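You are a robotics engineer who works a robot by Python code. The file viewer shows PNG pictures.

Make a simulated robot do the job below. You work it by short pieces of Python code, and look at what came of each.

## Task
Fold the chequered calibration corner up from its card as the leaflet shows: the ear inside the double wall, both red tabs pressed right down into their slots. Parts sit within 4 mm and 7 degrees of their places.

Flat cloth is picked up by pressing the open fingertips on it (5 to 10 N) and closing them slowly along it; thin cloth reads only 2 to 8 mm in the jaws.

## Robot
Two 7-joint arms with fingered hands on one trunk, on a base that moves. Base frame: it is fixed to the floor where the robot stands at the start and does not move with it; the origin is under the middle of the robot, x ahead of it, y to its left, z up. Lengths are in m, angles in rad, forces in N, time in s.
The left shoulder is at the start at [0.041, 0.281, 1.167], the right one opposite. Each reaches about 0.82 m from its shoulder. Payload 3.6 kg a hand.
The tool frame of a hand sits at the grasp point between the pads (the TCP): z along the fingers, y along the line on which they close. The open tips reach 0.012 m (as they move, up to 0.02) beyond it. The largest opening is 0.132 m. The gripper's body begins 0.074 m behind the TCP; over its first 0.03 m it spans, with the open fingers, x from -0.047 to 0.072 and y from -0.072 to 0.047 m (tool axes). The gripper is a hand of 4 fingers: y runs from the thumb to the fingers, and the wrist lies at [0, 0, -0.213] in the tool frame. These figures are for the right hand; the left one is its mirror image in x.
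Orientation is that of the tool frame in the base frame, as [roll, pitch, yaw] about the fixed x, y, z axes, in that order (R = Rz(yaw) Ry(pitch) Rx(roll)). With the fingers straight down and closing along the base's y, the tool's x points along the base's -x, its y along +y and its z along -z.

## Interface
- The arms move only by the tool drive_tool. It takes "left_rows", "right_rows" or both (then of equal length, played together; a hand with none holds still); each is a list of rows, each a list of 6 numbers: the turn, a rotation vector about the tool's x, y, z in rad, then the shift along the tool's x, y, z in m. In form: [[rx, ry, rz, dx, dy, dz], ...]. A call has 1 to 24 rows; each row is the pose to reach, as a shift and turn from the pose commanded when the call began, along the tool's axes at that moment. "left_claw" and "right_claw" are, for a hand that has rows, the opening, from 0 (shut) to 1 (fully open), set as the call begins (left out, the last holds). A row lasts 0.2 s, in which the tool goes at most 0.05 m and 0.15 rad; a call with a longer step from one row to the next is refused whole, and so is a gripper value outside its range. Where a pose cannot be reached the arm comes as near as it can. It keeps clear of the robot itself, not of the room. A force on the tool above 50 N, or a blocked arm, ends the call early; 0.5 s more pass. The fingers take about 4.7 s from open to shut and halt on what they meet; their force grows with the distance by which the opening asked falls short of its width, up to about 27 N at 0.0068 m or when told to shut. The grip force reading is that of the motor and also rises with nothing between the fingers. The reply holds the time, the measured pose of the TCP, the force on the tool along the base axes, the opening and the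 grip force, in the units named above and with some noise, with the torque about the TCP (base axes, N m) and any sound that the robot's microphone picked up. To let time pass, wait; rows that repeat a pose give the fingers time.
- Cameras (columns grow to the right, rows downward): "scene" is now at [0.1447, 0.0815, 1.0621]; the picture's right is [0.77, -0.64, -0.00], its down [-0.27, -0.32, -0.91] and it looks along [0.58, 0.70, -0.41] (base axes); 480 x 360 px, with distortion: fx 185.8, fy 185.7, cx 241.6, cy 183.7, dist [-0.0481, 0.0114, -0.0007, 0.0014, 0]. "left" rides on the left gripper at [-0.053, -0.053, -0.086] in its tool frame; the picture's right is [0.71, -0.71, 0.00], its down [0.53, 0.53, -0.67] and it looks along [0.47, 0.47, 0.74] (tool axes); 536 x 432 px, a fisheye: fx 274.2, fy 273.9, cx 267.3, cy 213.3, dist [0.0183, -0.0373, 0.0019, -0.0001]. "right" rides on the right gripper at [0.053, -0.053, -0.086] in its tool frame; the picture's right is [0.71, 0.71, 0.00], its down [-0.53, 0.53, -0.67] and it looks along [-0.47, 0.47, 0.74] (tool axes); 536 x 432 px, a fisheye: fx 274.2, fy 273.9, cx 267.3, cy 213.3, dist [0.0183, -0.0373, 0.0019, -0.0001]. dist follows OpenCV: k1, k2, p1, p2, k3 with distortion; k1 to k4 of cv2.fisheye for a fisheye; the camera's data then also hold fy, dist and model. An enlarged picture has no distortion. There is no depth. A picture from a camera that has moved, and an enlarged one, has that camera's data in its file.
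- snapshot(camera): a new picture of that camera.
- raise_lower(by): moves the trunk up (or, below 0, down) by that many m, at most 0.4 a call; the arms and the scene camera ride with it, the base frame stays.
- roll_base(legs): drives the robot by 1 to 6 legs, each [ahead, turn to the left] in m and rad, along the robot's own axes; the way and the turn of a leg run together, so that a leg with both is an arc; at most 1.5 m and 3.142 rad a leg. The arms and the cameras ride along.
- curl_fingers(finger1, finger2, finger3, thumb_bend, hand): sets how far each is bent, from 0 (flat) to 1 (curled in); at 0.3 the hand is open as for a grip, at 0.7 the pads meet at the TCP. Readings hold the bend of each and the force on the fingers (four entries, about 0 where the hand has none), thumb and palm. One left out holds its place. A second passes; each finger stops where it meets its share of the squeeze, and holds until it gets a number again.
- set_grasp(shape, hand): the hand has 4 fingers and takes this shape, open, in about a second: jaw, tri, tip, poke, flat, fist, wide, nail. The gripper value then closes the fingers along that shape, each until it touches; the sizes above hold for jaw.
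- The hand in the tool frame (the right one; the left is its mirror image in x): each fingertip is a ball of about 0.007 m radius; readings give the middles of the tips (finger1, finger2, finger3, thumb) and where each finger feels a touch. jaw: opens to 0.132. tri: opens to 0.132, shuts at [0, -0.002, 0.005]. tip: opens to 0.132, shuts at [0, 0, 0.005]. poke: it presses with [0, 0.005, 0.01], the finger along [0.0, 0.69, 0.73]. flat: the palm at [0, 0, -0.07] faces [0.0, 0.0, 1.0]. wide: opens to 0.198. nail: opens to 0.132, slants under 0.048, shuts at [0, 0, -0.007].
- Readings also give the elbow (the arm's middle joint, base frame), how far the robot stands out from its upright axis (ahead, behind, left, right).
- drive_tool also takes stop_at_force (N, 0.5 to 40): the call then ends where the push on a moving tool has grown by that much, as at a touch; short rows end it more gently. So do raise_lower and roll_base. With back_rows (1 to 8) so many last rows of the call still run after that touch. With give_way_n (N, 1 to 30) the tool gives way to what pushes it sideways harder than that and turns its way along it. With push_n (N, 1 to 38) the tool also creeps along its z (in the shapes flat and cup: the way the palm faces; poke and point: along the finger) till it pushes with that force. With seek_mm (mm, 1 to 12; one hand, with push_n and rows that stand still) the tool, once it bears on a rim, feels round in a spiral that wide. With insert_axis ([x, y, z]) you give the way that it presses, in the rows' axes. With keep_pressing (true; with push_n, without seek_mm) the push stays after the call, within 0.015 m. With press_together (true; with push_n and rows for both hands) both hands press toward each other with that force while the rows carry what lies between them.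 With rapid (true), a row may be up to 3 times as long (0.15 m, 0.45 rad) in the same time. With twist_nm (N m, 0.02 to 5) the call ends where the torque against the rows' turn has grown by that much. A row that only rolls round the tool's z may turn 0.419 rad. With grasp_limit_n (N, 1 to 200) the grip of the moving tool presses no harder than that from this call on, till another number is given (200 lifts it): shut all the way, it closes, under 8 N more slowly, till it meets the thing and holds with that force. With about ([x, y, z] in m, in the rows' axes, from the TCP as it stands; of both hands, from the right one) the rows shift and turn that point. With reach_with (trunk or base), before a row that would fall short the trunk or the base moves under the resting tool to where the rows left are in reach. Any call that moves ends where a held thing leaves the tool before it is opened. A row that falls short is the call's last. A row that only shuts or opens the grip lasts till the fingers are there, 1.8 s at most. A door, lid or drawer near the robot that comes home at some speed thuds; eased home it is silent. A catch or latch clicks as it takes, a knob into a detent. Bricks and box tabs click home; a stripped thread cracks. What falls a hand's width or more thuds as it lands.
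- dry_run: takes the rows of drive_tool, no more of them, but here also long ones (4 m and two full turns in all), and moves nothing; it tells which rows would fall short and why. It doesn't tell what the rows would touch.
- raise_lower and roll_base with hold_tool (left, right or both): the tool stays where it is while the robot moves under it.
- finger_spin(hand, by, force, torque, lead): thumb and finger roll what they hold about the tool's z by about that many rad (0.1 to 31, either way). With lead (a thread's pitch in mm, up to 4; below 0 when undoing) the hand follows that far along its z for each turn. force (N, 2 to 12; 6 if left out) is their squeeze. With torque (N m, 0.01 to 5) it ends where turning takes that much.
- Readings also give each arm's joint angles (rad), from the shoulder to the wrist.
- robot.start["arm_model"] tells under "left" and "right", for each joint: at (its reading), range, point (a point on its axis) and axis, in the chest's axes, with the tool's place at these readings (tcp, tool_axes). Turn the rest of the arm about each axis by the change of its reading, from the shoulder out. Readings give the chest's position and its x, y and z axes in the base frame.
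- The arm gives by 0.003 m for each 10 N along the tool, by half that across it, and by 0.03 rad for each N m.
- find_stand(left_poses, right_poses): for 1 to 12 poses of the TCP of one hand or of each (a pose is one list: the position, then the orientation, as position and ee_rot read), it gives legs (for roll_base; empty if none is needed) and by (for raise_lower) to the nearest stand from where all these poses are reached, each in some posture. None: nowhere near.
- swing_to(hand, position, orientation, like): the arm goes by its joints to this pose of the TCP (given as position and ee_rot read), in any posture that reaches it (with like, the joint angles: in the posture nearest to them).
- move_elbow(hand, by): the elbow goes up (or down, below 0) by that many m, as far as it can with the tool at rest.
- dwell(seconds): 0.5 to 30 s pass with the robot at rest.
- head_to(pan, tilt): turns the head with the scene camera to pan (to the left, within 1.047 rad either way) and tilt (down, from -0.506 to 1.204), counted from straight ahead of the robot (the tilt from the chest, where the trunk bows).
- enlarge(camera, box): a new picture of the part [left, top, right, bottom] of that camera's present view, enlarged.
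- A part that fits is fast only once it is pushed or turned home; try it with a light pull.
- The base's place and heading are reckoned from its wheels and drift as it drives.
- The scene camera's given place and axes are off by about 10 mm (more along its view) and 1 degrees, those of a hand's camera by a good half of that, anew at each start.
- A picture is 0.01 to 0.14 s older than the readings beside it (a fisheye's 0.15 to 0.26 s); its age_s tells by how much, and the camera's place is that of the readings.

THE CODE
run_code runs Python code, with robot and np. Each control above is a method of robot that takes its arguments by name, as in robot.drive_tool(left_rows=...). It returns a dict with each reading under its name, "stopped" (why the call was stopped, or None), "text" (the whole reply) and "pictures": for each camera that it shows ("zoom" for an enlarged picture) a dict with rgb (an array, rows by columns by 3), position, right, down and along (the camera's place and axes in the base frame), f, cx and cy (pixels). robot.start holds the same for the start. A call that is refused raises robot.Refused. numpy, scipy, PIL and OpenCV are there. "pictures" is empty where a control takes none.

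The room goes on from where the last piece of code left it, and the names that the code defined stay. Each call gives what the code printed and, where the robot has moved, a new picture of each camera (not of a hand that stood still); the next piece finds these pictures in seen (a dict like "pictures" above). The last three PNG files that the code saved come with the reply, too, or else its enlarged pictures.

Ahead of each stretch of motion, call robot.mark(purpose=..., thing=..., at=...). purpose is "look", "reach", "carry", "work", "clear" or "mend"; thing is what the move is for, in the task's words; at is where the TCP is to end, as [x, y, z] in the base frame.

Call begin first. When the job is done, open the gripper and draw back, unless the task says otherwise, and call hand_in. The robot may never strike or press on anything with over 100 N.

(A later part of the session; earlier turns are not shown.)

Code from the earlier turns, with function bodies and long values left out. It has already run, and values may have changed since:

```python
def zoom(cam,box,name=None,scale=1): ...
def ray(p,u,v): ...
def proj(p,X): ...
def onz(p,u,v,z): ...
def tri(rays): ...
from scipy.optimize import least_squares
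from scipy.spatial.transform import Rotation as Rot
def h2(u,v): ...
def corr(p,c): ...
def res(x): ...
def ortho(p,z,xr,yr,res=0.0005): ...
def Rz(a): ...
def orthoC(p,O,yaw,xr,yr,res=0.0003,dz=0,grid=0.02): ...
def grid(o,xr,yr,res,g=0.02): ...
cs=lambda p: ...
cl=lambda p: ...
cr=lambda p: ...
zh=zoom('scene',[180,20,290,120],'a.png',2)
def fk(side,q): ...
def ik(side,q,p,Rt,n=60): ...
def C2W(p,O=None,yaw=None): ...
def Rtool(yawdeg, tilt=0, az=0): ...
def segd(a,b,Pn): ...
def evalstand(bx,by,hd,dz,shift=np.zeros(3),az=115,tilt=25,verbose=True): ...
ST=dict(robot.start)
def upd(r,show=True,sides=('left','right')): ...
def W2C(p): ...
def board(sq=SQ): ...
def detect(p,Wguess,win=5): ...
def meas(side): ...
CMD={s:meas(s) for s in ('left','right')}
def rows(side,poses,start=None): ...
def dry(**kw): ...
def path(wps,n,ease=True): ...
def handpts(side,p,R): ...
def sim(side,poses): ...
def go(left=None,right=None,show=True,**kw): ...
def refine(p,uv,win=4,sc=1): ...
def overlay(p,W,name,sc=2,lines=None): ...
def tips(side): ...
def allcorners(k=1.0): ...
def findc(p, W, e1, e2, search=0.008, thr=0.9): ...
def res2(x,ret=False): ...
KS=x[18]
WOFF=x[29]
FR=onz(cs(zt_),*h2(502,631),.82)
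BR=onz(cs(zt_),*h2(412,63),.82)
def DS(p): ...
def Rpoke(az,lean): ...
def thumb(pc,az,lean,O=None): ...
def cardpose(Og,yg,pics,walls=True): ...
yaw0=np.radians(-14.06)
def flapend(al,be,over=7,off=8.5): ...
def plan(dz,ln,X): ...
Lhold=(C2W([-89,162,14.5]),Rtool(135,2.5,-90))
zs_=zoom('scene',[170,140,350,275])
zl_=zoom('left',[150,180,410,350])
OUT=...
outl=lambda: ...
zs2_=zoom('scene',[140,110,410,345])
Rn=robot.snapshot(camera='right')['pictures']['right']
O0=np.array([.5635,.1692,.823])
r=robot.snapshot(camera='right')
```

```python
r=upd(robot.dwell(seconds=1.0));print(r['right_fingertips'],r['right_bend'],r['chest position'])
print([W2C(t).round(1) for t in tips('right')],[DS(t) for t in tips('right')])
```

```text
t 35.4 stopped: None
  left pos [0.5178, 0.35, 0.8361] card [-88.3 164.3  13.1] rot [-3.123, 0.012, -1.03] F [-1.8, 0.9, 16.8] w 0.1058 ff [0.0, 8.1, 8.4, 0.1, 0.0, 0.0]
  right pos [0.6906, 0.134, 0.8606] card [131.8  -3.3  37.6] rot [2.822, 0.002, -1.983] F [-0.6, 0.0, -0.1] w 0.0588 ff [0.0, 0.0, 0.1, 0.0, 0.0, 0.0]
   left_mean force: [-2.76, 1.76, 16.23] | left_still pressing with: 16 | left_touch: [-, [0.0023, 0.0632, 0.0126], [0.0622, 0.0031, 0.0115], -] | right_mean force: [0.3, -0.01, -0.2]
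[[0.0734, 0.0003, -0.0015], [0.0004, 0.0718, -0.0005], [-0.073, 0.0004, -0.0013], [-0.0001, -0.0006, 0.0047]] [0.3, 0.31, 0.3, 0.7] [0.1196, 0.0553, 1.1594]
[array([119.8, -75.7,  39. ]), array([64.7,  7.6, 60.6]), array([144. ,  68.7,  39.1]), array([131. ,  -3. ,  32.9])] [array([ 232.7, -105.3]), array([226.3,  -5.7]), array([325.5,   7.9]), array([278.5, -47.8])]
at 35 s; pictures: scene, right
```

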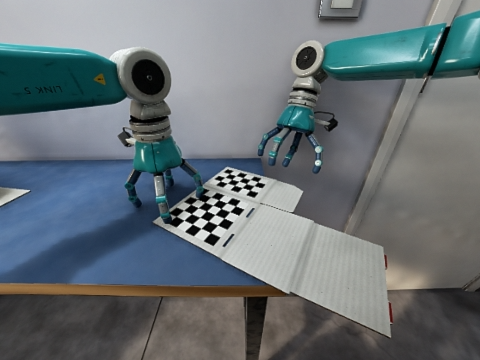

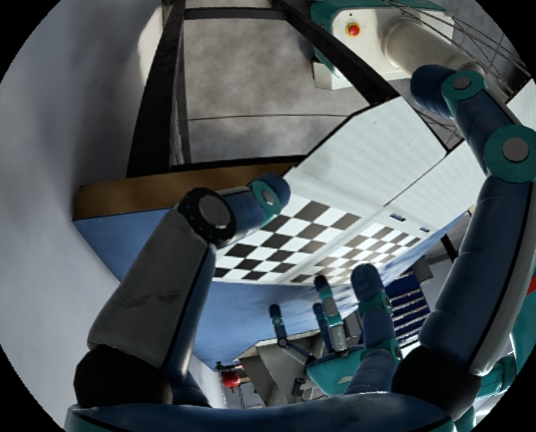

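```python
TH=np.array([0,-0.0005,0.0046])
CMD['right']=(meas('right')[0],CMD['right'][1])
t=thumb([116,7,20],-10,18)
r=go(right=path([CMD['right'],t],12));print(r['right_fingertips'],r['right_bend'])
print([W2C(t).round(1) for t in tips('right')],[DS(t) for t in tips('right')])
```

```text
t 38.3 stopped: None
  left pos [0.5179, 0.3497, 0.836] card [-88.1 164.   13. ] rot [-3.124, 0.016, -1.034] F [-0.4, 2.1, 16.2] w 0.107 ff [0.1, 9.7, 6.7, 0.1, 0.1, 0.0]
  right pos [0.6775, 0.1468, 0.8473] card [116.    6.   24.3] rot [2.823, 0.001, -1.992] F [0.5, -0.4, -0.1] w 0.0847 ff [0.1, 0.0, 0.0, 0.0, 0.1, 0.0]
   left_still pressing with: 16 | left_touch: [-, [0.0031, 0.0637, 0.0121], [0.0651, 0.0036, 0.0123], -] | right joints allow a turn about the tool's z of: [4.538, -1.396]
[[0.0982, 0.0005, -0.0129], [-0.0002, 0.0974, -0.0116], [-0.0984, 0.0008, -0.012], [-0.0001, -0.0006, 0.0047]] [0.0, 0.0, 0.0, 0.7]
[array([102.4, -91.4,  36.6]), array([28.6, 21.7, 65.8]), array([136.2, 102.3,  36. ]), array([115.2,   6.2,  19.6])] [array([ 209.7, -110.2]), array([201.9,  24.5]), array([335.4,  40.9]), array([269.4, -31.9])]
at 38 s; pictures: scene, right
```

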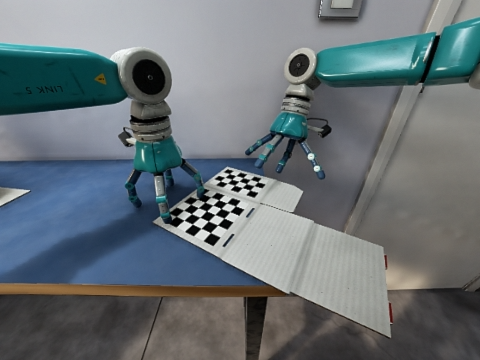

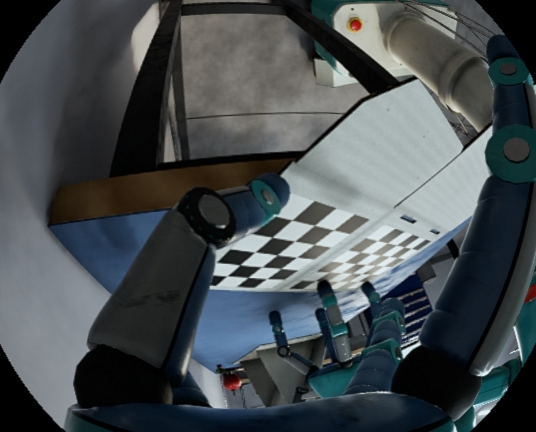

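```python
def th(pc,az,lean,laz):
    R=Rtool(90+az,lean,laz);return (C2W(pc)-R@TH,R)
HB=np.array([-2.7,-1.5])
def bw(psi,rho=93,Y=8): 
    a=np.radians(psi);return [HB[0]+rho*np.cos(a),Y,HB[1]+rho*np.sin(a)]
ori=(-10,18.7,-26)
ps=[th(p,*ori) for p in ([115,7,12],[114,7,2],[112,7,-8],[107,7,-13],[99,7,-13],[93,7,-11],bw(0),bw(6),bw(13),bw(20),bw(27),bw(34))]
robot.mark(purpose='work',thing='back wall of the card',at=list(map(float,ps[-1][0])))
r=go(right=ps,stop_at_force=8)
print([W2C(t).round(1) for t in tips('right')])
zs_=zoom('scene',[150,90,350,260],'a.png',2)
```

```text
t 43.3 stopped: None
  left pos [0.518, 0.3484, 0.8359] card [-87.7 162.8  12.9] rot [-3.124, 0.015, -1.036] F [-1.2, 1.4, 16.7] w 0.1062 ff [0.1, 8.8, 7.5, 0.1, 0.0, 0.0]
  right pos [0.638, 0.158, 0.8768] card [75.   7.2 53.8] rot [2.819, 0.092, -2.011] F [1.5, -0.4, -2.1] w 0.0852 ff [0.0, 0.0, 0.0, 0.0, 1.9, 0.1]
   left_still pressing with: 16 | left_touch: [-, [0.0029, 0.0618, 0.0124], [0.063, 0.0028, 0.0124], -] | right_touch: [-, -, -, [-0.0006, -0.0041, -0.0073]] | right joints allow a turn about the tool's z of: [4.363, -1.571]
[array([ 59.4, -90.5,  57.1]), array([-12.7,  20.8,  95.5]), array([ 96.7, 101.7,  74.4]), array([75.2,  7.2, 47.6])]
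at 43 s; pictures: scene, right, a.png
```

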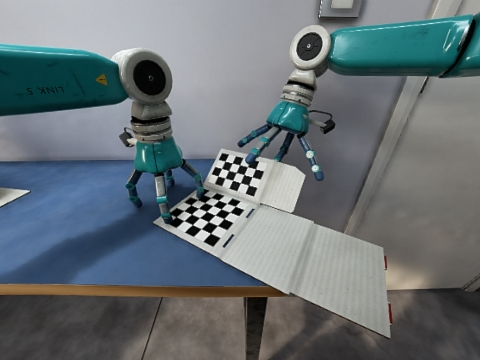

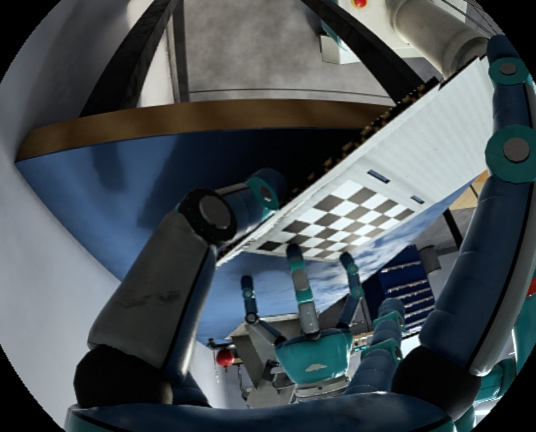

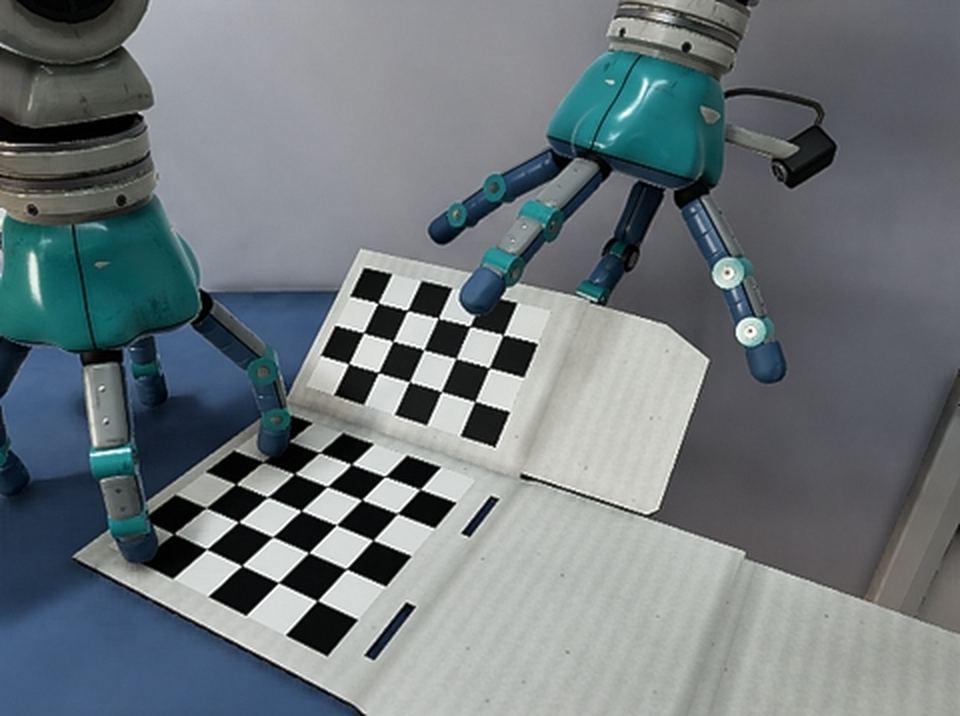

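```python
ps=[th(bw(a,92),*ori) for a in (39,46,54,62,70,78,86,93,99,103,106,107)]
robot.mark(purpose='work',thing='back wall of the card',at=list(map(float,ps[-1][0])))
r=go(right=ps)
print([W2C(t).round(1) for t in tips('right')])
zs_=zoom('scene',[150,60,350,260],'a.png',2)
def wallangle(p,guess):
    A=allcorners(KS)[25:,:3];A[:,0]+=WOFF;best=None
    def pts(t):
        a=np.radians(t);u=np.array([np.cos(a),0,np.sin(a)]);n=np.array([-np.sin(a),0,np.cos(a)])
        return np.array([C2W(np.array([HB[0],q[1],HB[1]])+(q[0]-HB[0])*u+1.5*n) for q in A]),Rz(yaw0)@u
    for g in guess:
        W,u=pts(g);l=[(i,findc(p,w,u,Rz(yaw0)[:,1],search=.004)) for i,w in enumerate(W)];l=[e for e in l if e[1] is not None]
        if best is None or len(l)>len(best[1]):best=(g,l)
    g,l=best
    if len(l)<3:return None
    s=least_squares(lambda x:(proj(p,pts(x[0])[0][[e[0] for e in l]])-np.array([e[1] for e in l])).ravel(),[g])
    return round(s.x[0],1),len(l),round(np.abs(s.fun).max(),2)
print(wallangle(cs(zs_),range(100,120,4)))
ob=cardpose(O0,yaw0,[cs(zs_)],False)
```

```text
t 46.1 stopped: None
  left pos [0.518, 0.3485, 0.8357] card [-87.7 162.9  12.7] rot [-3.124, 0.015, -1.036] F [-0.2, 0.1, 17.3] w 0.1055 ff [0.1, 12.0, 3.9, 0.0, 0.0, 0.0]
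  right pos [0.5367, 0.1832, 0.913] card [-29.4   7.1  90. ] rot [2.819, 0.091, -2.009] F [1.4, -0.2, 0.3] w 0.0852 ff [0.0, 0.0, 0.1, 0.0, 1.3, 0.0]
   left_still pressing with: 16 | left_touch: [-, [0.002, 0.0632, 0.012], [0.0636, 0.0027, 0.0115], -] | right_touch: [-, -, -, [0.0008, 0.0019, 0.0094]] | right joints allow a turn about the tool's z of: [4.014, -1.92]
[array([-44.8, -90.7,  93.4]), array([-117.1,   20.5,  131.7]), array([ -7.8, 101.6, 110.5]), array([-29.2,   7. ,  83.8])]
(np.float64(111.2), 14, np.float64(0.86))
24 [0.5644 0.1687] -14.05 0.3
at 46 s; pictures: scene, right, a.png
```

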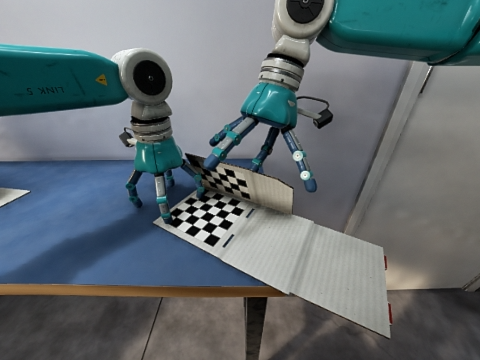

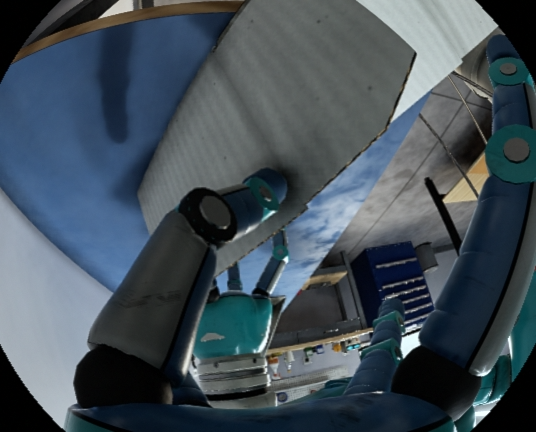

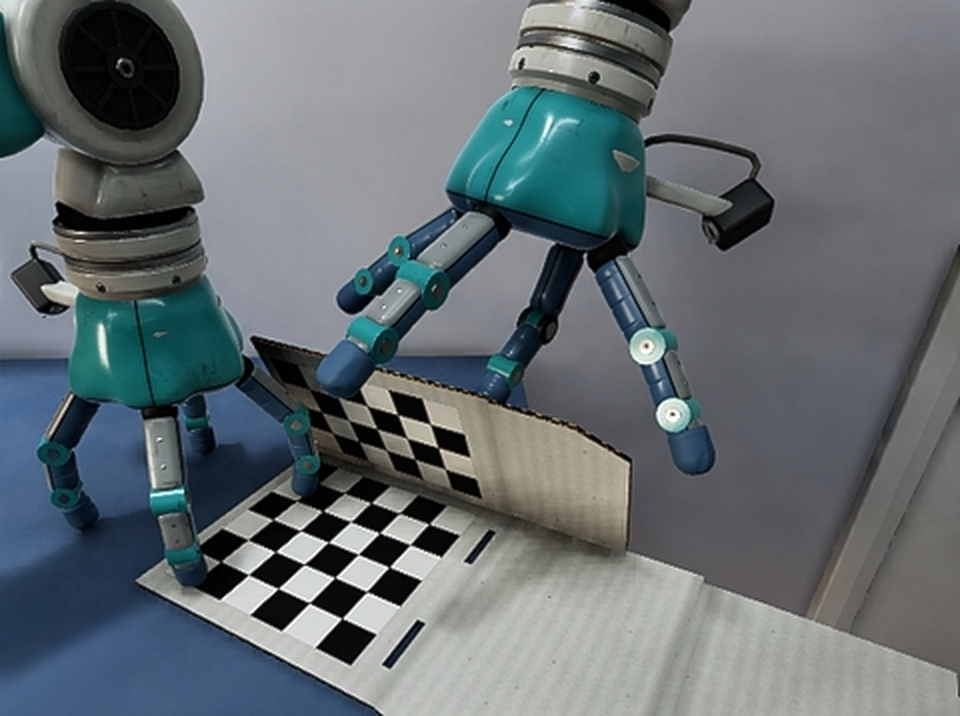

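```python
ps=[th(bw(a,91,y),az,20,laz) for a,y,az,laz in ((104,7,-10,-26),(98,5,-10,-26),(90,0,-11,-26),(82,-7,-13,-26),(75,-14,-14,-26),(72,-20,-15,-26))]
robot.mark(purpose='reach',thing='ear of the card',at=list(map(float,ps[-1][0])))
r=go(right=ps)
print([W2C(t).round(1) for t in tips('right')])
zs_=zoom('scene',[150,60,350,260],'a.png',2)
print(wallangle(cs(zs_),range(70,112,4)))
```

```text
t 47.8 stopped: None
  left pos [0.518, 0.3485, 0.8359] card [-87.7 162.9  12.9] rot [-3.124, 0.015, -1.036] F [-0.5, -0.1, 16.6] w 0.1063 ff [0.1, 10.0, 6.4, 0.1, 0.0, 0.0]
  right pos [0.5835, 0.1436, 0.9125] card [ 25.6 -20.   89.5] rot [2.794, 0.063, -2.096] F [-0.1, 0.4, -0.5] w 0.0851 ff [0.0, 0.0, 0.0, 0.1, 0.6, 0.0]
   left_still pressing with: 16 | left_touch: [-, [0.0031, 0.0629, 0.0109], [0.0631, 0.0032, 0.0121], -] | right_touch: [-, -, -, [0.0024, 0.0052, 0.0061]] | right joints allow a turn about the tool's z of: [4.014, -1.92]
[array([   2.1, -116. ,   95.6]), array([-59.3,   1.7, 133.5]), array([ 55.7,  72.8, 107.2]), array([ 23.6, -18.8,  83.9])]
(np.float64(76.7), 15, np.float64(0.56))
at 48 s; pictures: scene, right, a.png
```

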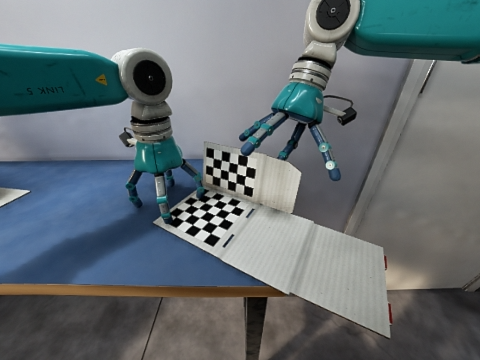

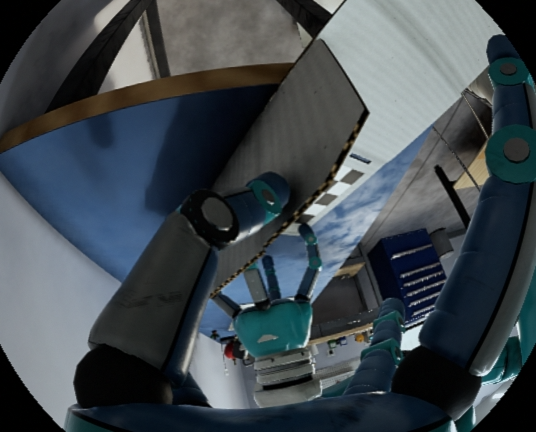

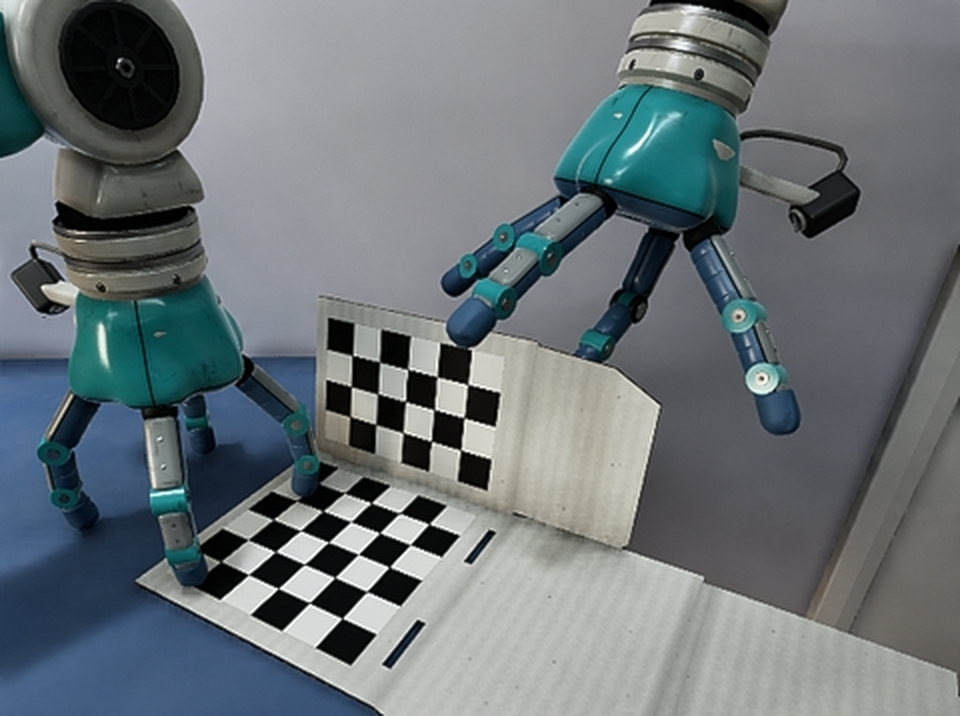

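```python
ps=[th(bw(a,92,y),az,20,-26) for a,y,az in ((68,-17,-14),(62,-11,-13),(56,-4,-11),(51,2,-10),(48,6,-10))]
robot.mark(purpose='look',thing='back wall of the card',at=list(map(float,ps[-1][0])))
r=go(right=ps)
print([W2C(t).round(1) for t in tips('right')])
zs_=zoom('scene',[150,60,350,260],'a.png',2)
print(wallangle(cs(zs_),range(48,84,3)))
```

```text
t 49.1 stopped: None
  left pos [0.5179, 0.3485, 0.8356] card [-87.8 162.9  12.6] rot [-3.12, 0.012, -1.035] F [-2.4, 1.5, 15.9] w 0.1054 ff [0.0, 5.8, 9.8, 0.1, 0.0, 0.1]
  right pos [0.6231, 0.1606, 0.8948] card [59.9  6.1 71.8] rot [2.797, 0.095, -2.012] F [0.3, -0.8, 0.6] w 0.0851 ff [0.1, 0.0, 0.0, 0.0, 0.0, 0.1]
   left_still pressing with: 16 | left_touch: [-, [0.0019, 0.0632, 0.0121], [0.0636, 0.0026, 0.0117], -] | right joints allow a turn about the tool's z of: [4.363, -1.571]
[array([ 44.5, -91.7,  74.7]), array([-26.9,  19.3, 115.4]), array([ 82. , 100.5,  92.6]), array([57.6,  6.2, 66.6])]
(np.float64(52.1), 15, np.float64(0.45))
at 49 s; pictures: scene, right, a.png
```

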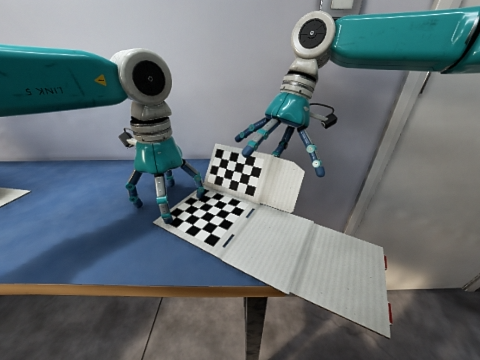

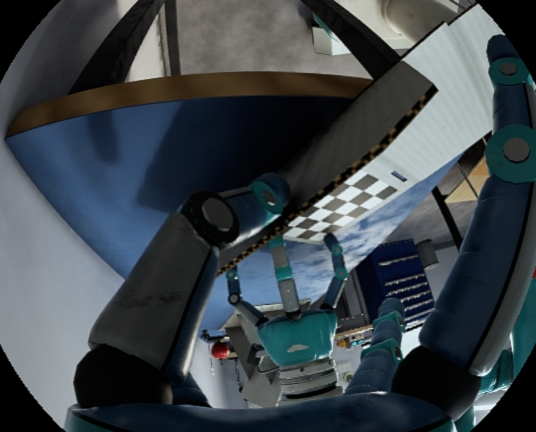

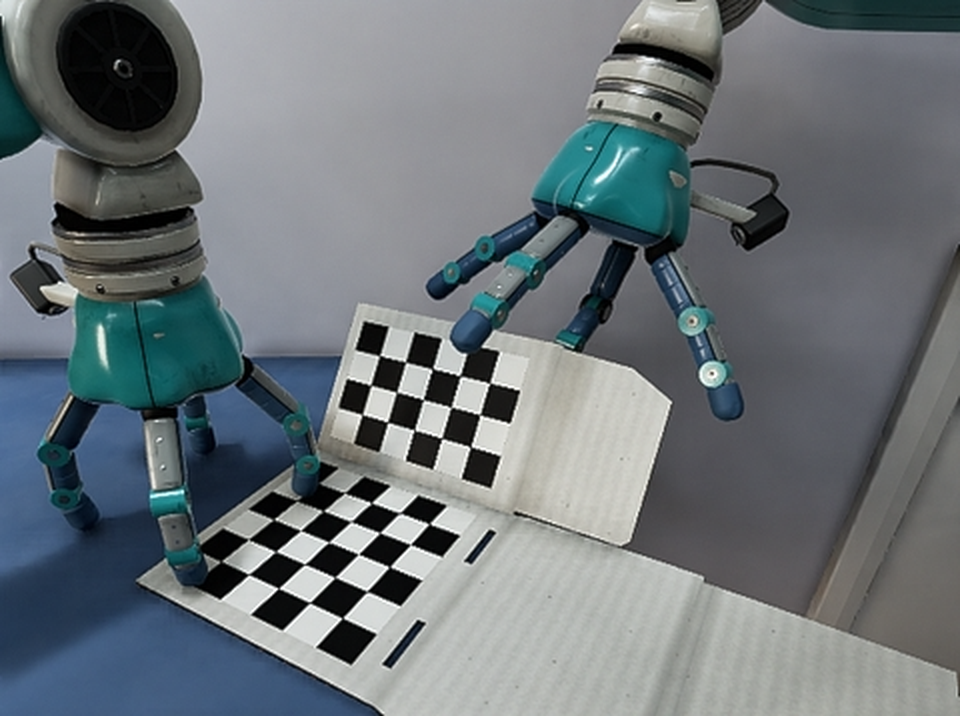

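```python
# finger joints from the pictures (tool frame)
def onplane(p,uv,P0,n):
    o,d=ray(p,*uv);return o+d*((P0-o)@n)/(d@n)
p,R=meas('right')
for nm,uv in [('base',(647,200)),('pip',(684,282)),('dip',(709,349)),('tip',(727,402))]:
    print('R f1',nm,(R.T@(onplane(cs(zs_),h2(*uv),p,R[:,1])-p)*1000).round(1))
p=np.array(robot.start['left_position']);R=Rot.from_euler('xyz',robot.start['left_ee_rot']).as_matrix()
for nm,uv in [('base',(318,305)),('pip',(256,449)),('dip',(233,556)),('tip',(224,624))]:
    print('L f3',nm,(R.T@(onplane(cs(zh),h2(*uv),p,R[:,1])-p)*1000).round(1))
F2=np.array([0,.0974,-.0116])
def f2(pc,lean=0,az=-90):
    R=Rtool(90+az,lean,-90);return (C2W(pc)-R@F2,R)
def emul(ps,turn,dz,back=0):
    c=np.array([.115,.0547,0]);Rr=Rz(-turn);h=.575+turn
    return [(c+Rr@(p-c+back*np.array([np.cos(h),np.sin(h),0]))-[0,0,dz],Rr@R) for p,R in ps]
ps=[th([40,-50,50],-45,30,-45),th([8,-58,35],-45,30,-45),th([-50,-30,50],-90,25,-90),th([-45,-150,70],-90,10,-90),f2([-35,-222,0]),f2([-35,-204,-16])]+[f2([-35,*flapend(a,b,12)]) for a,b in [(15,8),(30,12),(45,15),(60,15),(75,15),(90,20)]]
for turn in (-12,-18,-25):
    for dz in (0,.06,.12):
        print(turn,dz,robot.dry_run(right_rows=rows('right',emul(ps,np.radians(turn),dz)))['text'].split('\n')[0][:170])
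```

```text
R f1 base [ 19.5   0.  -95.2]
R f1 pip [ 54.5   0.  -62.1]
R f1 dip [ 79.8  -0.  -35.1]
R f1 tip [ 98.7   0.  -13.8]
L f3 base [ 35.5  -0.  -74.7]
L f3 pip [ 58.9  -0.  -38.8]
L f3 dip [ 69.2  -0.  -11.8]
L f3 tip [74.2 -0.   5.9]
-12 0 every row is in reach
-12 0.06 every row is in reach
-12 0.12 every row is in reach
-18 0 right hand would fall short: row 12 (row 12: the arm would meet the other arm; short by 0.005 m and 0.0 rad; the last pose is in reach with the trunk moved by -0.05 m; wi
-18 0.06 every row is in reach
-18 0.12 every row is in reach
-25 0 right hand would fall short: row 12 (row 12: the arm would meet the other arm; short by 0.028 m and 0.0 rad; the last pose is in reach with the trunk moved by 0.05 m; wit
-25 0.06 every row is in reach
-25 0.12 every row is in reach
at 49 s; pictures: scene
```

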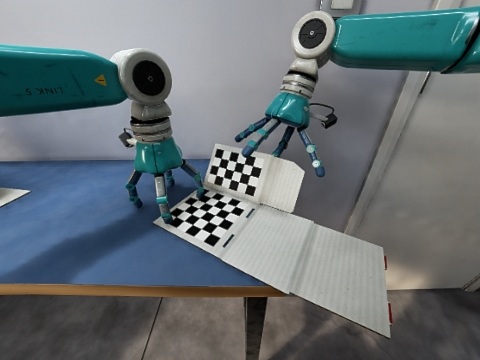

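```python
def dense(ps,step=0.02):
    out=[]
    for a,b in zip(ps[:-1],ps[1:]):
        n=int(max(np.linalg.norm(b[0]-a[0])/step,Rot.from_matrix(a[1].T@b[1]).magnitude()/0.1))+1;out+=path([a,b],n,False)
    return out
def simq(side,poses):
    Rc=np.array(ST['chest axes']).T;pc=np.array(ST['chest position']);q=ST[side+'_joint angles'];Q=[];E=[]
    for p,R in poses:
        q,e,Ps=ik(side,q,Rc.T@(p-pc),Rc.T@R);Q.append(q);E.append(e)
    Q=np.array(Q);return 'emax %.3f min %s max %s'%(max(E),Q.min(0).round(2),Q.max(0).round(2))
ps2=ps+[f2([-60,*flapend(90,60,12)]),f2([-74,*flapend(90,90,12)]),f2([-74,86,56])]
for turn in (0,-12,-18,-24):
    for dz in (0,.08):
        print(turn,dz,simq('right',dense([CMD['right']]+emul([CMD['right']]+ps2,np.radians(turn),dz))))
for dz in (0,.08):print(robot.dry_run(right_rows=rows('right',emul(ps2,0,dz)))['text'].split('\n')[0][:200])
```

```text
0 0 emax 0.077 min [-0.33  0.5  -1.    1.55  0.62 -1.98 -1.33] max [ 1.13  1.09 -0.1   2.48  1.64 -1.07  0.78]
0 0.08 emax 0.036 min [-0.09  0.41 -1.08  1.44  0.67 -1.98 -1.41] max [ 1.05  1.32 -0.3   2.48  1.6  -0.97  0.66]
-12 0 emax 0.008 min [ 0.55  0.28 -1.17  1.2   0.94 -1.98 -1.51] max [ 1.25  1.28 -0.58  2.48  1.62 -1.15  0.6 ]
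-12 0.08 emax 0.000 min [ 0.47  0.3  -1.24  1.07  0.77 -1.79 -1.61] max [ 1.19  1.15 -0.98  2.41  1.61 -1.05  0.54]
-18 0 emax 0.000 min [ 0.76  0.27 -1.27  0.98  0.98 -1.78 -1.63] max [ 1.46  1.17 -1.    2.41  1.63 -1.17  0.51]
-18 0.08 emax 0.000 min [ 0.61  0.19 -1.29  0.81  0.82 -1.76 -1.75] max [ 1.26  1.05 -1.02  2.31  1.61 -1.07  0.46]
-24 0 emax 0.000 min [ 0.87  0.13 -1.3   0.69  1.02 -1.76 -1.79] max [ 1.52  1.05 -1.01  2.31  1.64 -1.18  0.42]
-24 0.08 emax 0.000 min [ 0.73 -0.05 -1.33  0.33  0.87 -1.73 -2.02] max [ 1.36  0.95 -1.02  2.21  1.61 -1.07  0.38]
right hand would fall short: row 5, 6, 7, 8, 9, 10 (row 5: joint 4, 6 at its end (1 is at the shoulder); short by 0.177 m and 0.175 rad; another posture of the arm reaches the last pose; with reach_wi
right hand would fall short: row 8, 9, 10 (row 8: joint 4, 6 at its end (1 is at the shoulder); short by 0.05 m and 0.0 rad; another posture of the arm reaches the last pose; with reach_with the robot
at 49 s; pictures: scene
```

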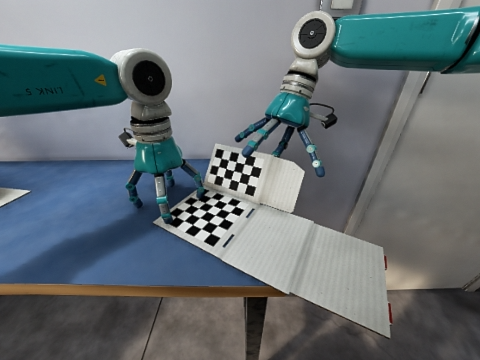

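```python
T2=np.array([0,0.0775,0.003])
def Vpose(delta,tip,T=None):
    R=Rtool(135+delta,3,180);return (C2W(tip)-R@(T2 if T is None else T),R)
CMD['left']=(meas('left')[0]+[0,0,-.006],Lhold[1])
t=Vpose(25,[-84,122,19])
robot.mark(purpose='reach',thing='base of the card',at=list(map(float,t[0])))
p,R=CMD['left']
r=go(left=path([(p,R),(p+[0,0,.014],R),t],8))
r=upd(robot.curl_fingers(finger1=0.05,finger2=0.25,finger3=0.15,thumb_bend=0.05,hand='left'),False)
print([W2C(t).round(1) for t in tips('left')])
r=upd(robot.roll_base(legs=[[0,-0.315]],hold_tool='both'))
r=upd(robot.head_to(pan=0.08,tilt=0.55))
print(r['robot x, y, heading'],r['left_fingertips'],r['left_elbow'])
print([W2C(t).round(1) for t in tips('left')])
```

```text
t 51.0 stopped: None
  left pos [0.5534, 0.3728, 0.8434] card [-59.3 195.   20.4] rot [-3.125, -0.041, -0.594] F [-0.4, 0.0, -1.1] w 0.1052 ff [0.1, 0.0, 0.0, 0.0, 0.0, 0.1]
  right pos [0.6232, 0.1607, 0.8946] card [60.   6.3 71.6] rot [2.797, 0.095, -2.012] F [-0.3, -0.3, 0.9] w 0.0851 ff [0.0, 0.1, 0.0, 0.0, 0.1, 0.1]
   left joints allow a turn about the tool's z of: [4.363, -1.745]
[array([-148. ,  226.4,   24. ]), array([-86.4, 122.7,  16.1]), array([ 21.5, 166.6,  25.5]), array([-27. , 285.5,  33.5])]
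t 55.9 stopped: None
  left pos [0.55, 0.3762, 0.8444] card [-63.4 197.5  21.4] rot [-3.119, -0.048, -0.587] F [-0.5, 1.1, 0.9] w 0.1215 ff [0.1, 0.0, 0.0, 0.0, 0.0, 0.0]
  right pos [0.6224, 0.1642, 0.8931] card [58.4  9.5 70.1] rot [2.798, 0.094, -2.0] F [0.4, 0.3, 0.1] w 0.0851 ff [0.0, 0.0, 0.1, 0.1, 0.0, 0.0]
t 57.1 stopped: None
  left pos [0.5504, 0.3761, 0.8444] card [-63.  197.5  21.4] rot [-3.119, -0.048, -0.587] F [-0.4, 0.3, -0.4] w 0.1215 ff [0.0, 0.1, 0.0, 0.0, 0.1, 0.1]
  right pos [0.6226, 0.1639, 0.8931] card [58.6  9.2 70.1] rot [2.798, 0.095, -2.001] F [0.7, -0.4, 0.5] w 0.0851 ff [0.1, 0.1, 0.0, 0.0, 0.0, 0.1]
[0.1171, 0.07, 0.266] [[-0.0966, 0.0001, -0.0094], [0.0003, 0.0781, 0.0027], [0.087, -0.0002, -0.0029], [0.0002, -0.0963, -0.0115]] [0.2979, 0.5424, 1.0585]
[array([-154.4,  229.7,   26.1]), array([-88.6, 123.8,  17. ]), array([ 18.8, 168.6,  28.5]), array([-31.2, 288.1,  35.1])]
at 57 s; pictures: scene, right, left
```

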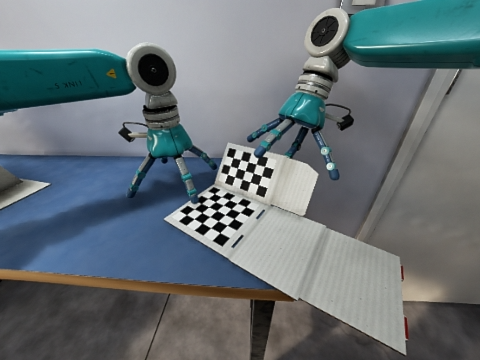

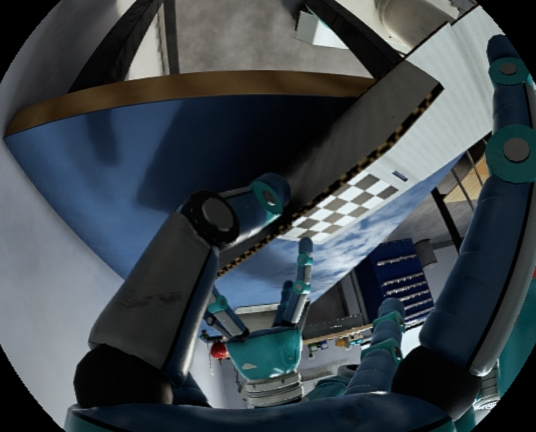

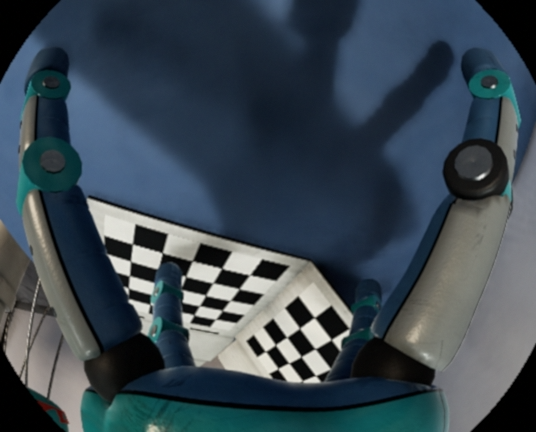

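```python
zs_=zoom('scene',[120,100,340,270]);zl_=zoom('left',[90,180,390,390])
Og=onz(cs(seen['scene']),270,206,.823);print(Og)
ob=cardpose(Og,yaw0,[cs(zs_)],False)
Oprev,yprev=O0.copy(),yaw0
O0=np.array([ob[0][0],ob[0][1],.823]);yaw0=ob[0][2]
ob2=cardpose(O0+[0,.003,0],yaw0,[cl(zl_)],False)
FR=O0+Rz(yaw0-yprev)@(FR-Oprev);BR=O0+Rz(yaw0-yprev)@(BR-Oprev);dh=(BR-FR)/np.linalg.norm(BR-FR);shat=np.array([-dh[1],dh[0],0])
print(wallangle(cs(zs_),range(42,64,3)))
print([W2C(t).round(1) for t in tips('left')],[W2C(t).round(1) for t in tips('right')])
overlay(cs(zs_),list(tips('right'))+list(tips('left')),'a.png',2,[outl(),[FR,BR]])
overlay(cl(zl_),tips('left'),'b.png',2,[outl()])
overlay(cr(seen['right']),list(tips('right'))+list(tips('left')),'c.png',2,[outl(),[FR,BR]])
```

```text
[0.55746014 0.17307156 0.823     ]
25 [0.5634 0.1712] -13.79 0.1
15 [0.5647 0.174 ] -13.78 0.53
(np.float64(53.6), 15, np.float64(0.39))
[array([-152.8,  228.5,   26.1]), array([-87.5, 122.3,  17. ]), array([ 20.1, 166.5,  28.5]), array([-29.4, 286.3,  35.1])] [array([ 44.4, -90.9,  73. ]), array([-27.8,  19.7, 113.7]), array([ 80.7, 101.5,  90.9]), array([56.9,  7. , 64.9])]
at 57 s; pictures: a.png, b.png, c.png
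```

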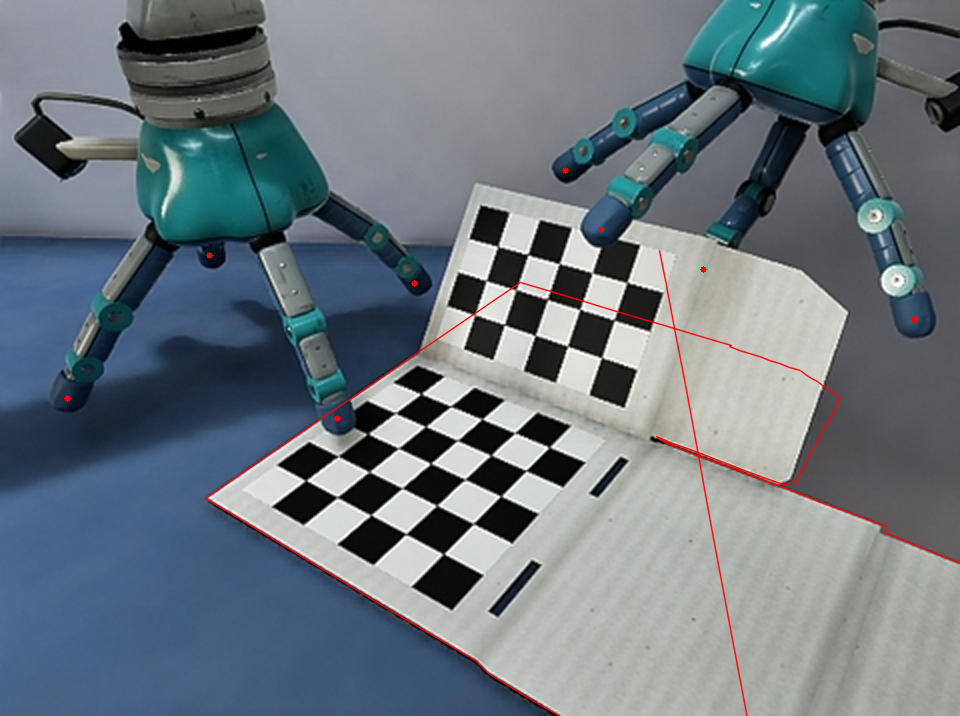

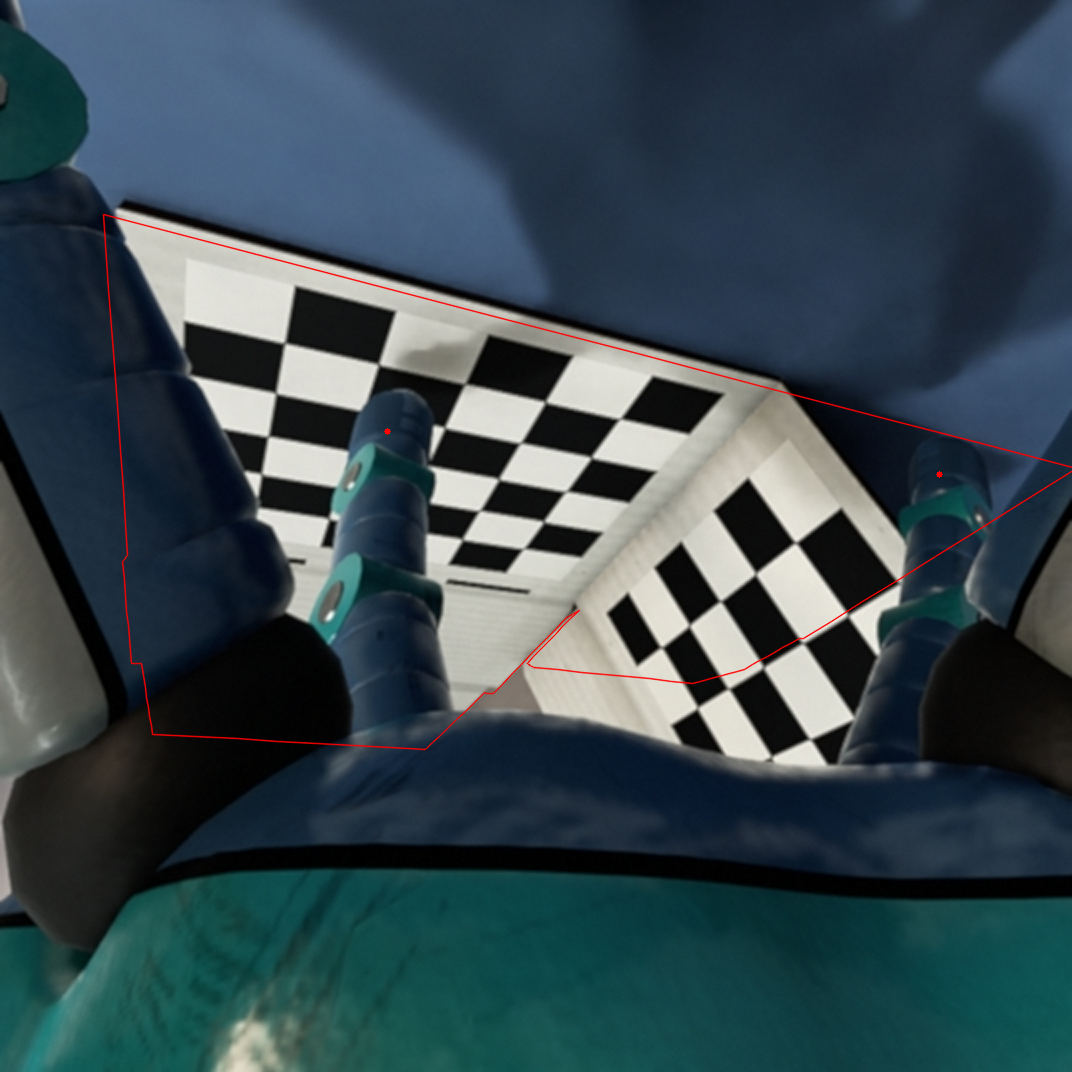

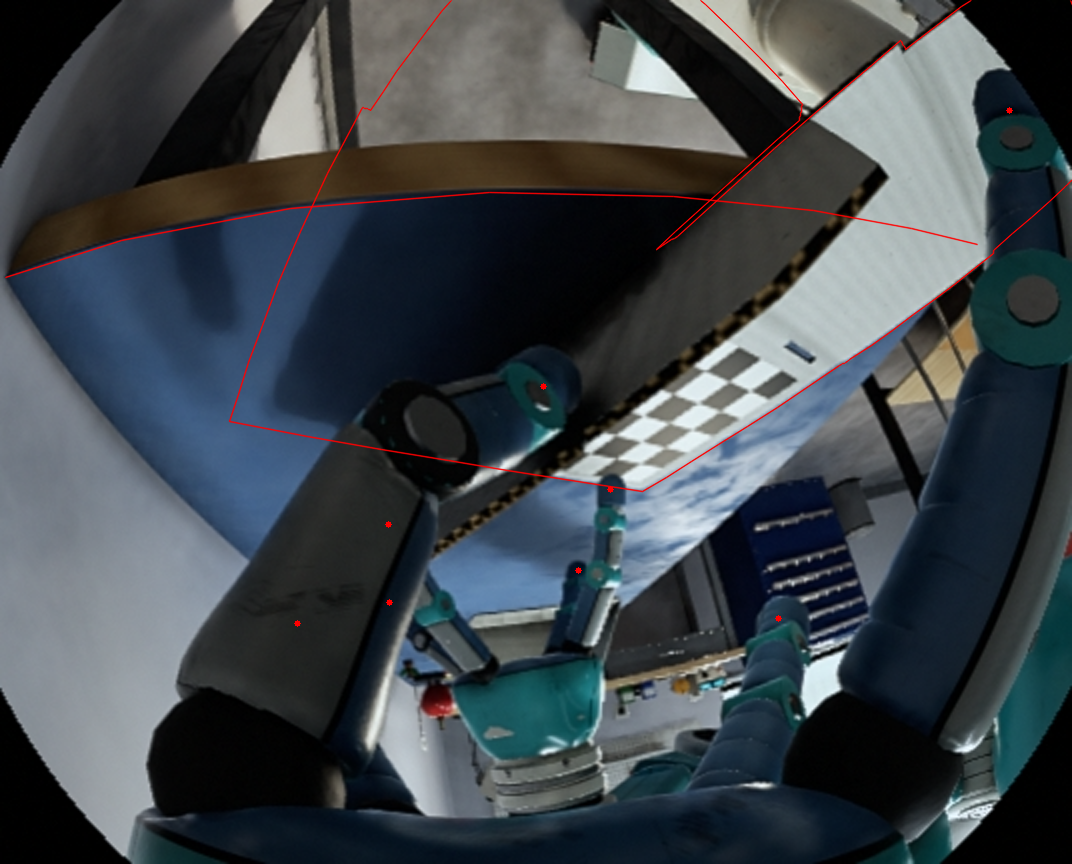

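```python
CMD['left']=meas('left');CMD['right']=meas('right')
T2=np.array([0,0.078,0.0027])
t=Vpose(25,[-84,122.5,9])
robot.mark(purpose='work',thing='base of the card',at=list(map(float,t[0])))
r=go(left=path([CMD['left'],t],3),show=False)
print([W2C(t).round(1) for t in tips('left')])
LV=t
r=go(left=[CMD['left']]*8,push_n=18,keep_pressing=True)
print([W2C(t).round(1) for t in tips('left')],r['left_fingertips'])
```

```text
[array([-148.5,  229.6,   16.6]), array([-83.1, 123.4,   7.5]), array([ 24.5, 167.8,  18.8]), array([-25.1, 287.6,  25.3])]
t 60.3 stopped: None
  left pos [0.5566, 0.3748, 0.8276] card [-55.2 196.1   4.6] rot [3.119, -0.057, -0.591] F [-0.2, 5.3, 17.2] w 0.1215 ff [0.0, 17.4, 0.1, 0.1, 0.0, 0.0]
  right pos [0.6219, 0.1652, 0.894] card [58.2  8.1 71. ] rot [2.799, 0.094, -2.001] F [0.9, -0.3, -0.1] w 0.0852 ff [0.0, 0.0, 0.0, 0.1, 0.1, 0.0]
   left_mean force: [0.01, 2.9, 12.97] | left_still pressing with: 18 | left_touch: [-, [-0.002, 0.082, 0.0058], -, -] | right_mean force: [-0.07, -0.13, -0.09] | left joints allow a turn about the tool's z of: [4.712, -1.745]
[array([-146.2,  229.5,    8.5]), array([-82.4, 121.1,   4.9]), array([ 26.3, 166.6,  12.4]), array([-22.4, 286.9,  13.9])] [[-0.0966, 0.0001, -0.0094], [0.0002, 0.0798, 0.0015], [0.087, -0.0002, -0.0029], [0.0002, -0.0963, -0.0115]]
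at 60 s; pictures: scene, left
```

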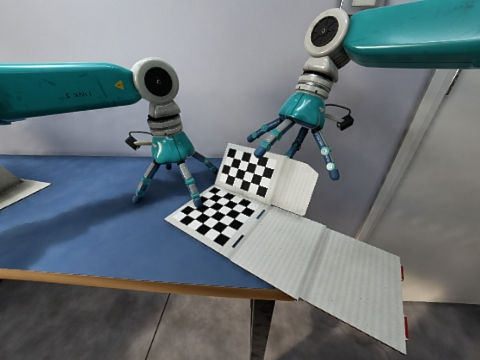

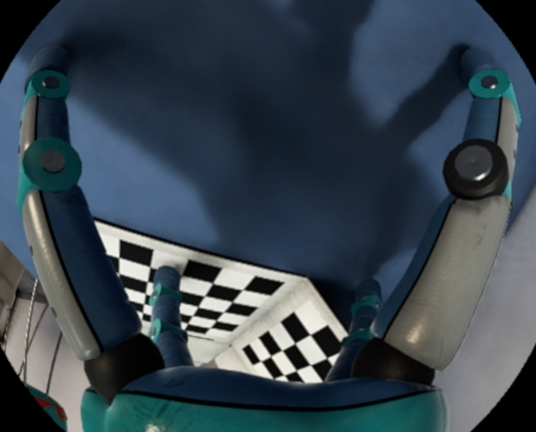

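```python
ps=[th(bw(a,92),-10,20,-26) for a in (51,57,65,73,81,88,93,95)]
robot.mark(purpose='work',thing='back wall of the card',at=list(map(float,ps[-1][0])))
r=go(right=ps)
F3=np.array([[35.5,0,-75],[63.5,0,-42.5],[78.5,0,-19],[87,0,-3]])/1000
def latch(eps):
    p,R=meas('left');tp=tips('left')[1]
    J=np.array([W2C(tp+Rz(-np.radians(eps))@(R@f+p-tp)) for f in F3])
    for thw in np.arange(115,50,-.5):
        a=np.radians(thw);E=np.array([[HB[0]+u*np.cos(a)+1.5*np.sin(a),147,HB[1]+u*np.sin(a)] for u in np.arange(0,103,1.)])
        d=[segd(J[i],J[i+1],E)-rad for i,rad in enumerate((8.5,7.5,7))]
        if min(d)<0:return thw,int(np.argmin(d)),J.round(0).tolist()
    return None
for e in (9,11,13,15,17,19):print(e,latch(e))
zs_=zoom('scene',[120,70,340,270],'a.png',2);print(wallangle(cs(zs_),range(92,108,3)))
```

```text
t 62.4 stopped: None
  left pos [0.5566, 0.375, 0.8271] card [-55.2 196.3   4.1] rot [3.119, -0.058, -0.587] F [0.2, 3.8, 16.4] w 0.1215 ff [0.1, 17.0, 0.1, 0.0, 0.0, 0.0]
  right pos [0.5556, 0.1824, 0.9195] card [-10.3   9.   96.5] rot [2.803, 0.095, -2.001] F [0.8, -0.8, 0.4] w 0.0852 ff [0.0, 0.1, 0.0, 0.0, 1.2, 0.0]
   left_still pressing with: 18 | left_touch: [-, [-0.0022, 0.0829, 0.0051], -, -] | right_touch: [-, -, -, [0.0015, 0.0041, 0.0083]] | right joints allow a turn about the tool's z of: [4.363, -1.571]
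9 (np.float64(51.5), 1, [[-16.0, 178.0, 81.0], [10.0, 163.0, 50.0], [24.0, 154.0, 28.0], [32.0, 149.0, 12.0]])
11 (np.float64(64.5), 1, [[-14.0, 175.0, 81.0], [11.0, 159.0, 50.0], [25.0, 151.0, 28.0], [33.0, 145.0, 12.0]])
13 (np.float64(73.0), 1, [[-12.0, 173.0, 81.0], [12.0, 156.0, 50.0], [26.0, 147.0, 28.0], [34.0, 141.0, 12.0]])
15 (np.float64(81.0), 0, [[-10.0, 170.0, 81.0], [14.0, 153.0, 50.0], [27.0, 143.0, 28.0], [34.0, 137.0, 12.0]])
17 (np.float64(85.0), 0, [[-9.0, 168.0, 81.0], [15.0, 149.0, 50.0], [27.0, 139.0, 28.0], [35.0, 133.0, 12.0]])
19 (np.float64(87.5), 0, [[-7.0, 165.0, 81.0], [15.0, 146.0, 50.0], [28.0, 135.0, 28.0], [35.0, 129.0, 12.0]])
(np.float64(100.0), 15, np.float64(0.67))
at 62 s; pictures: scene, right, a.png
```

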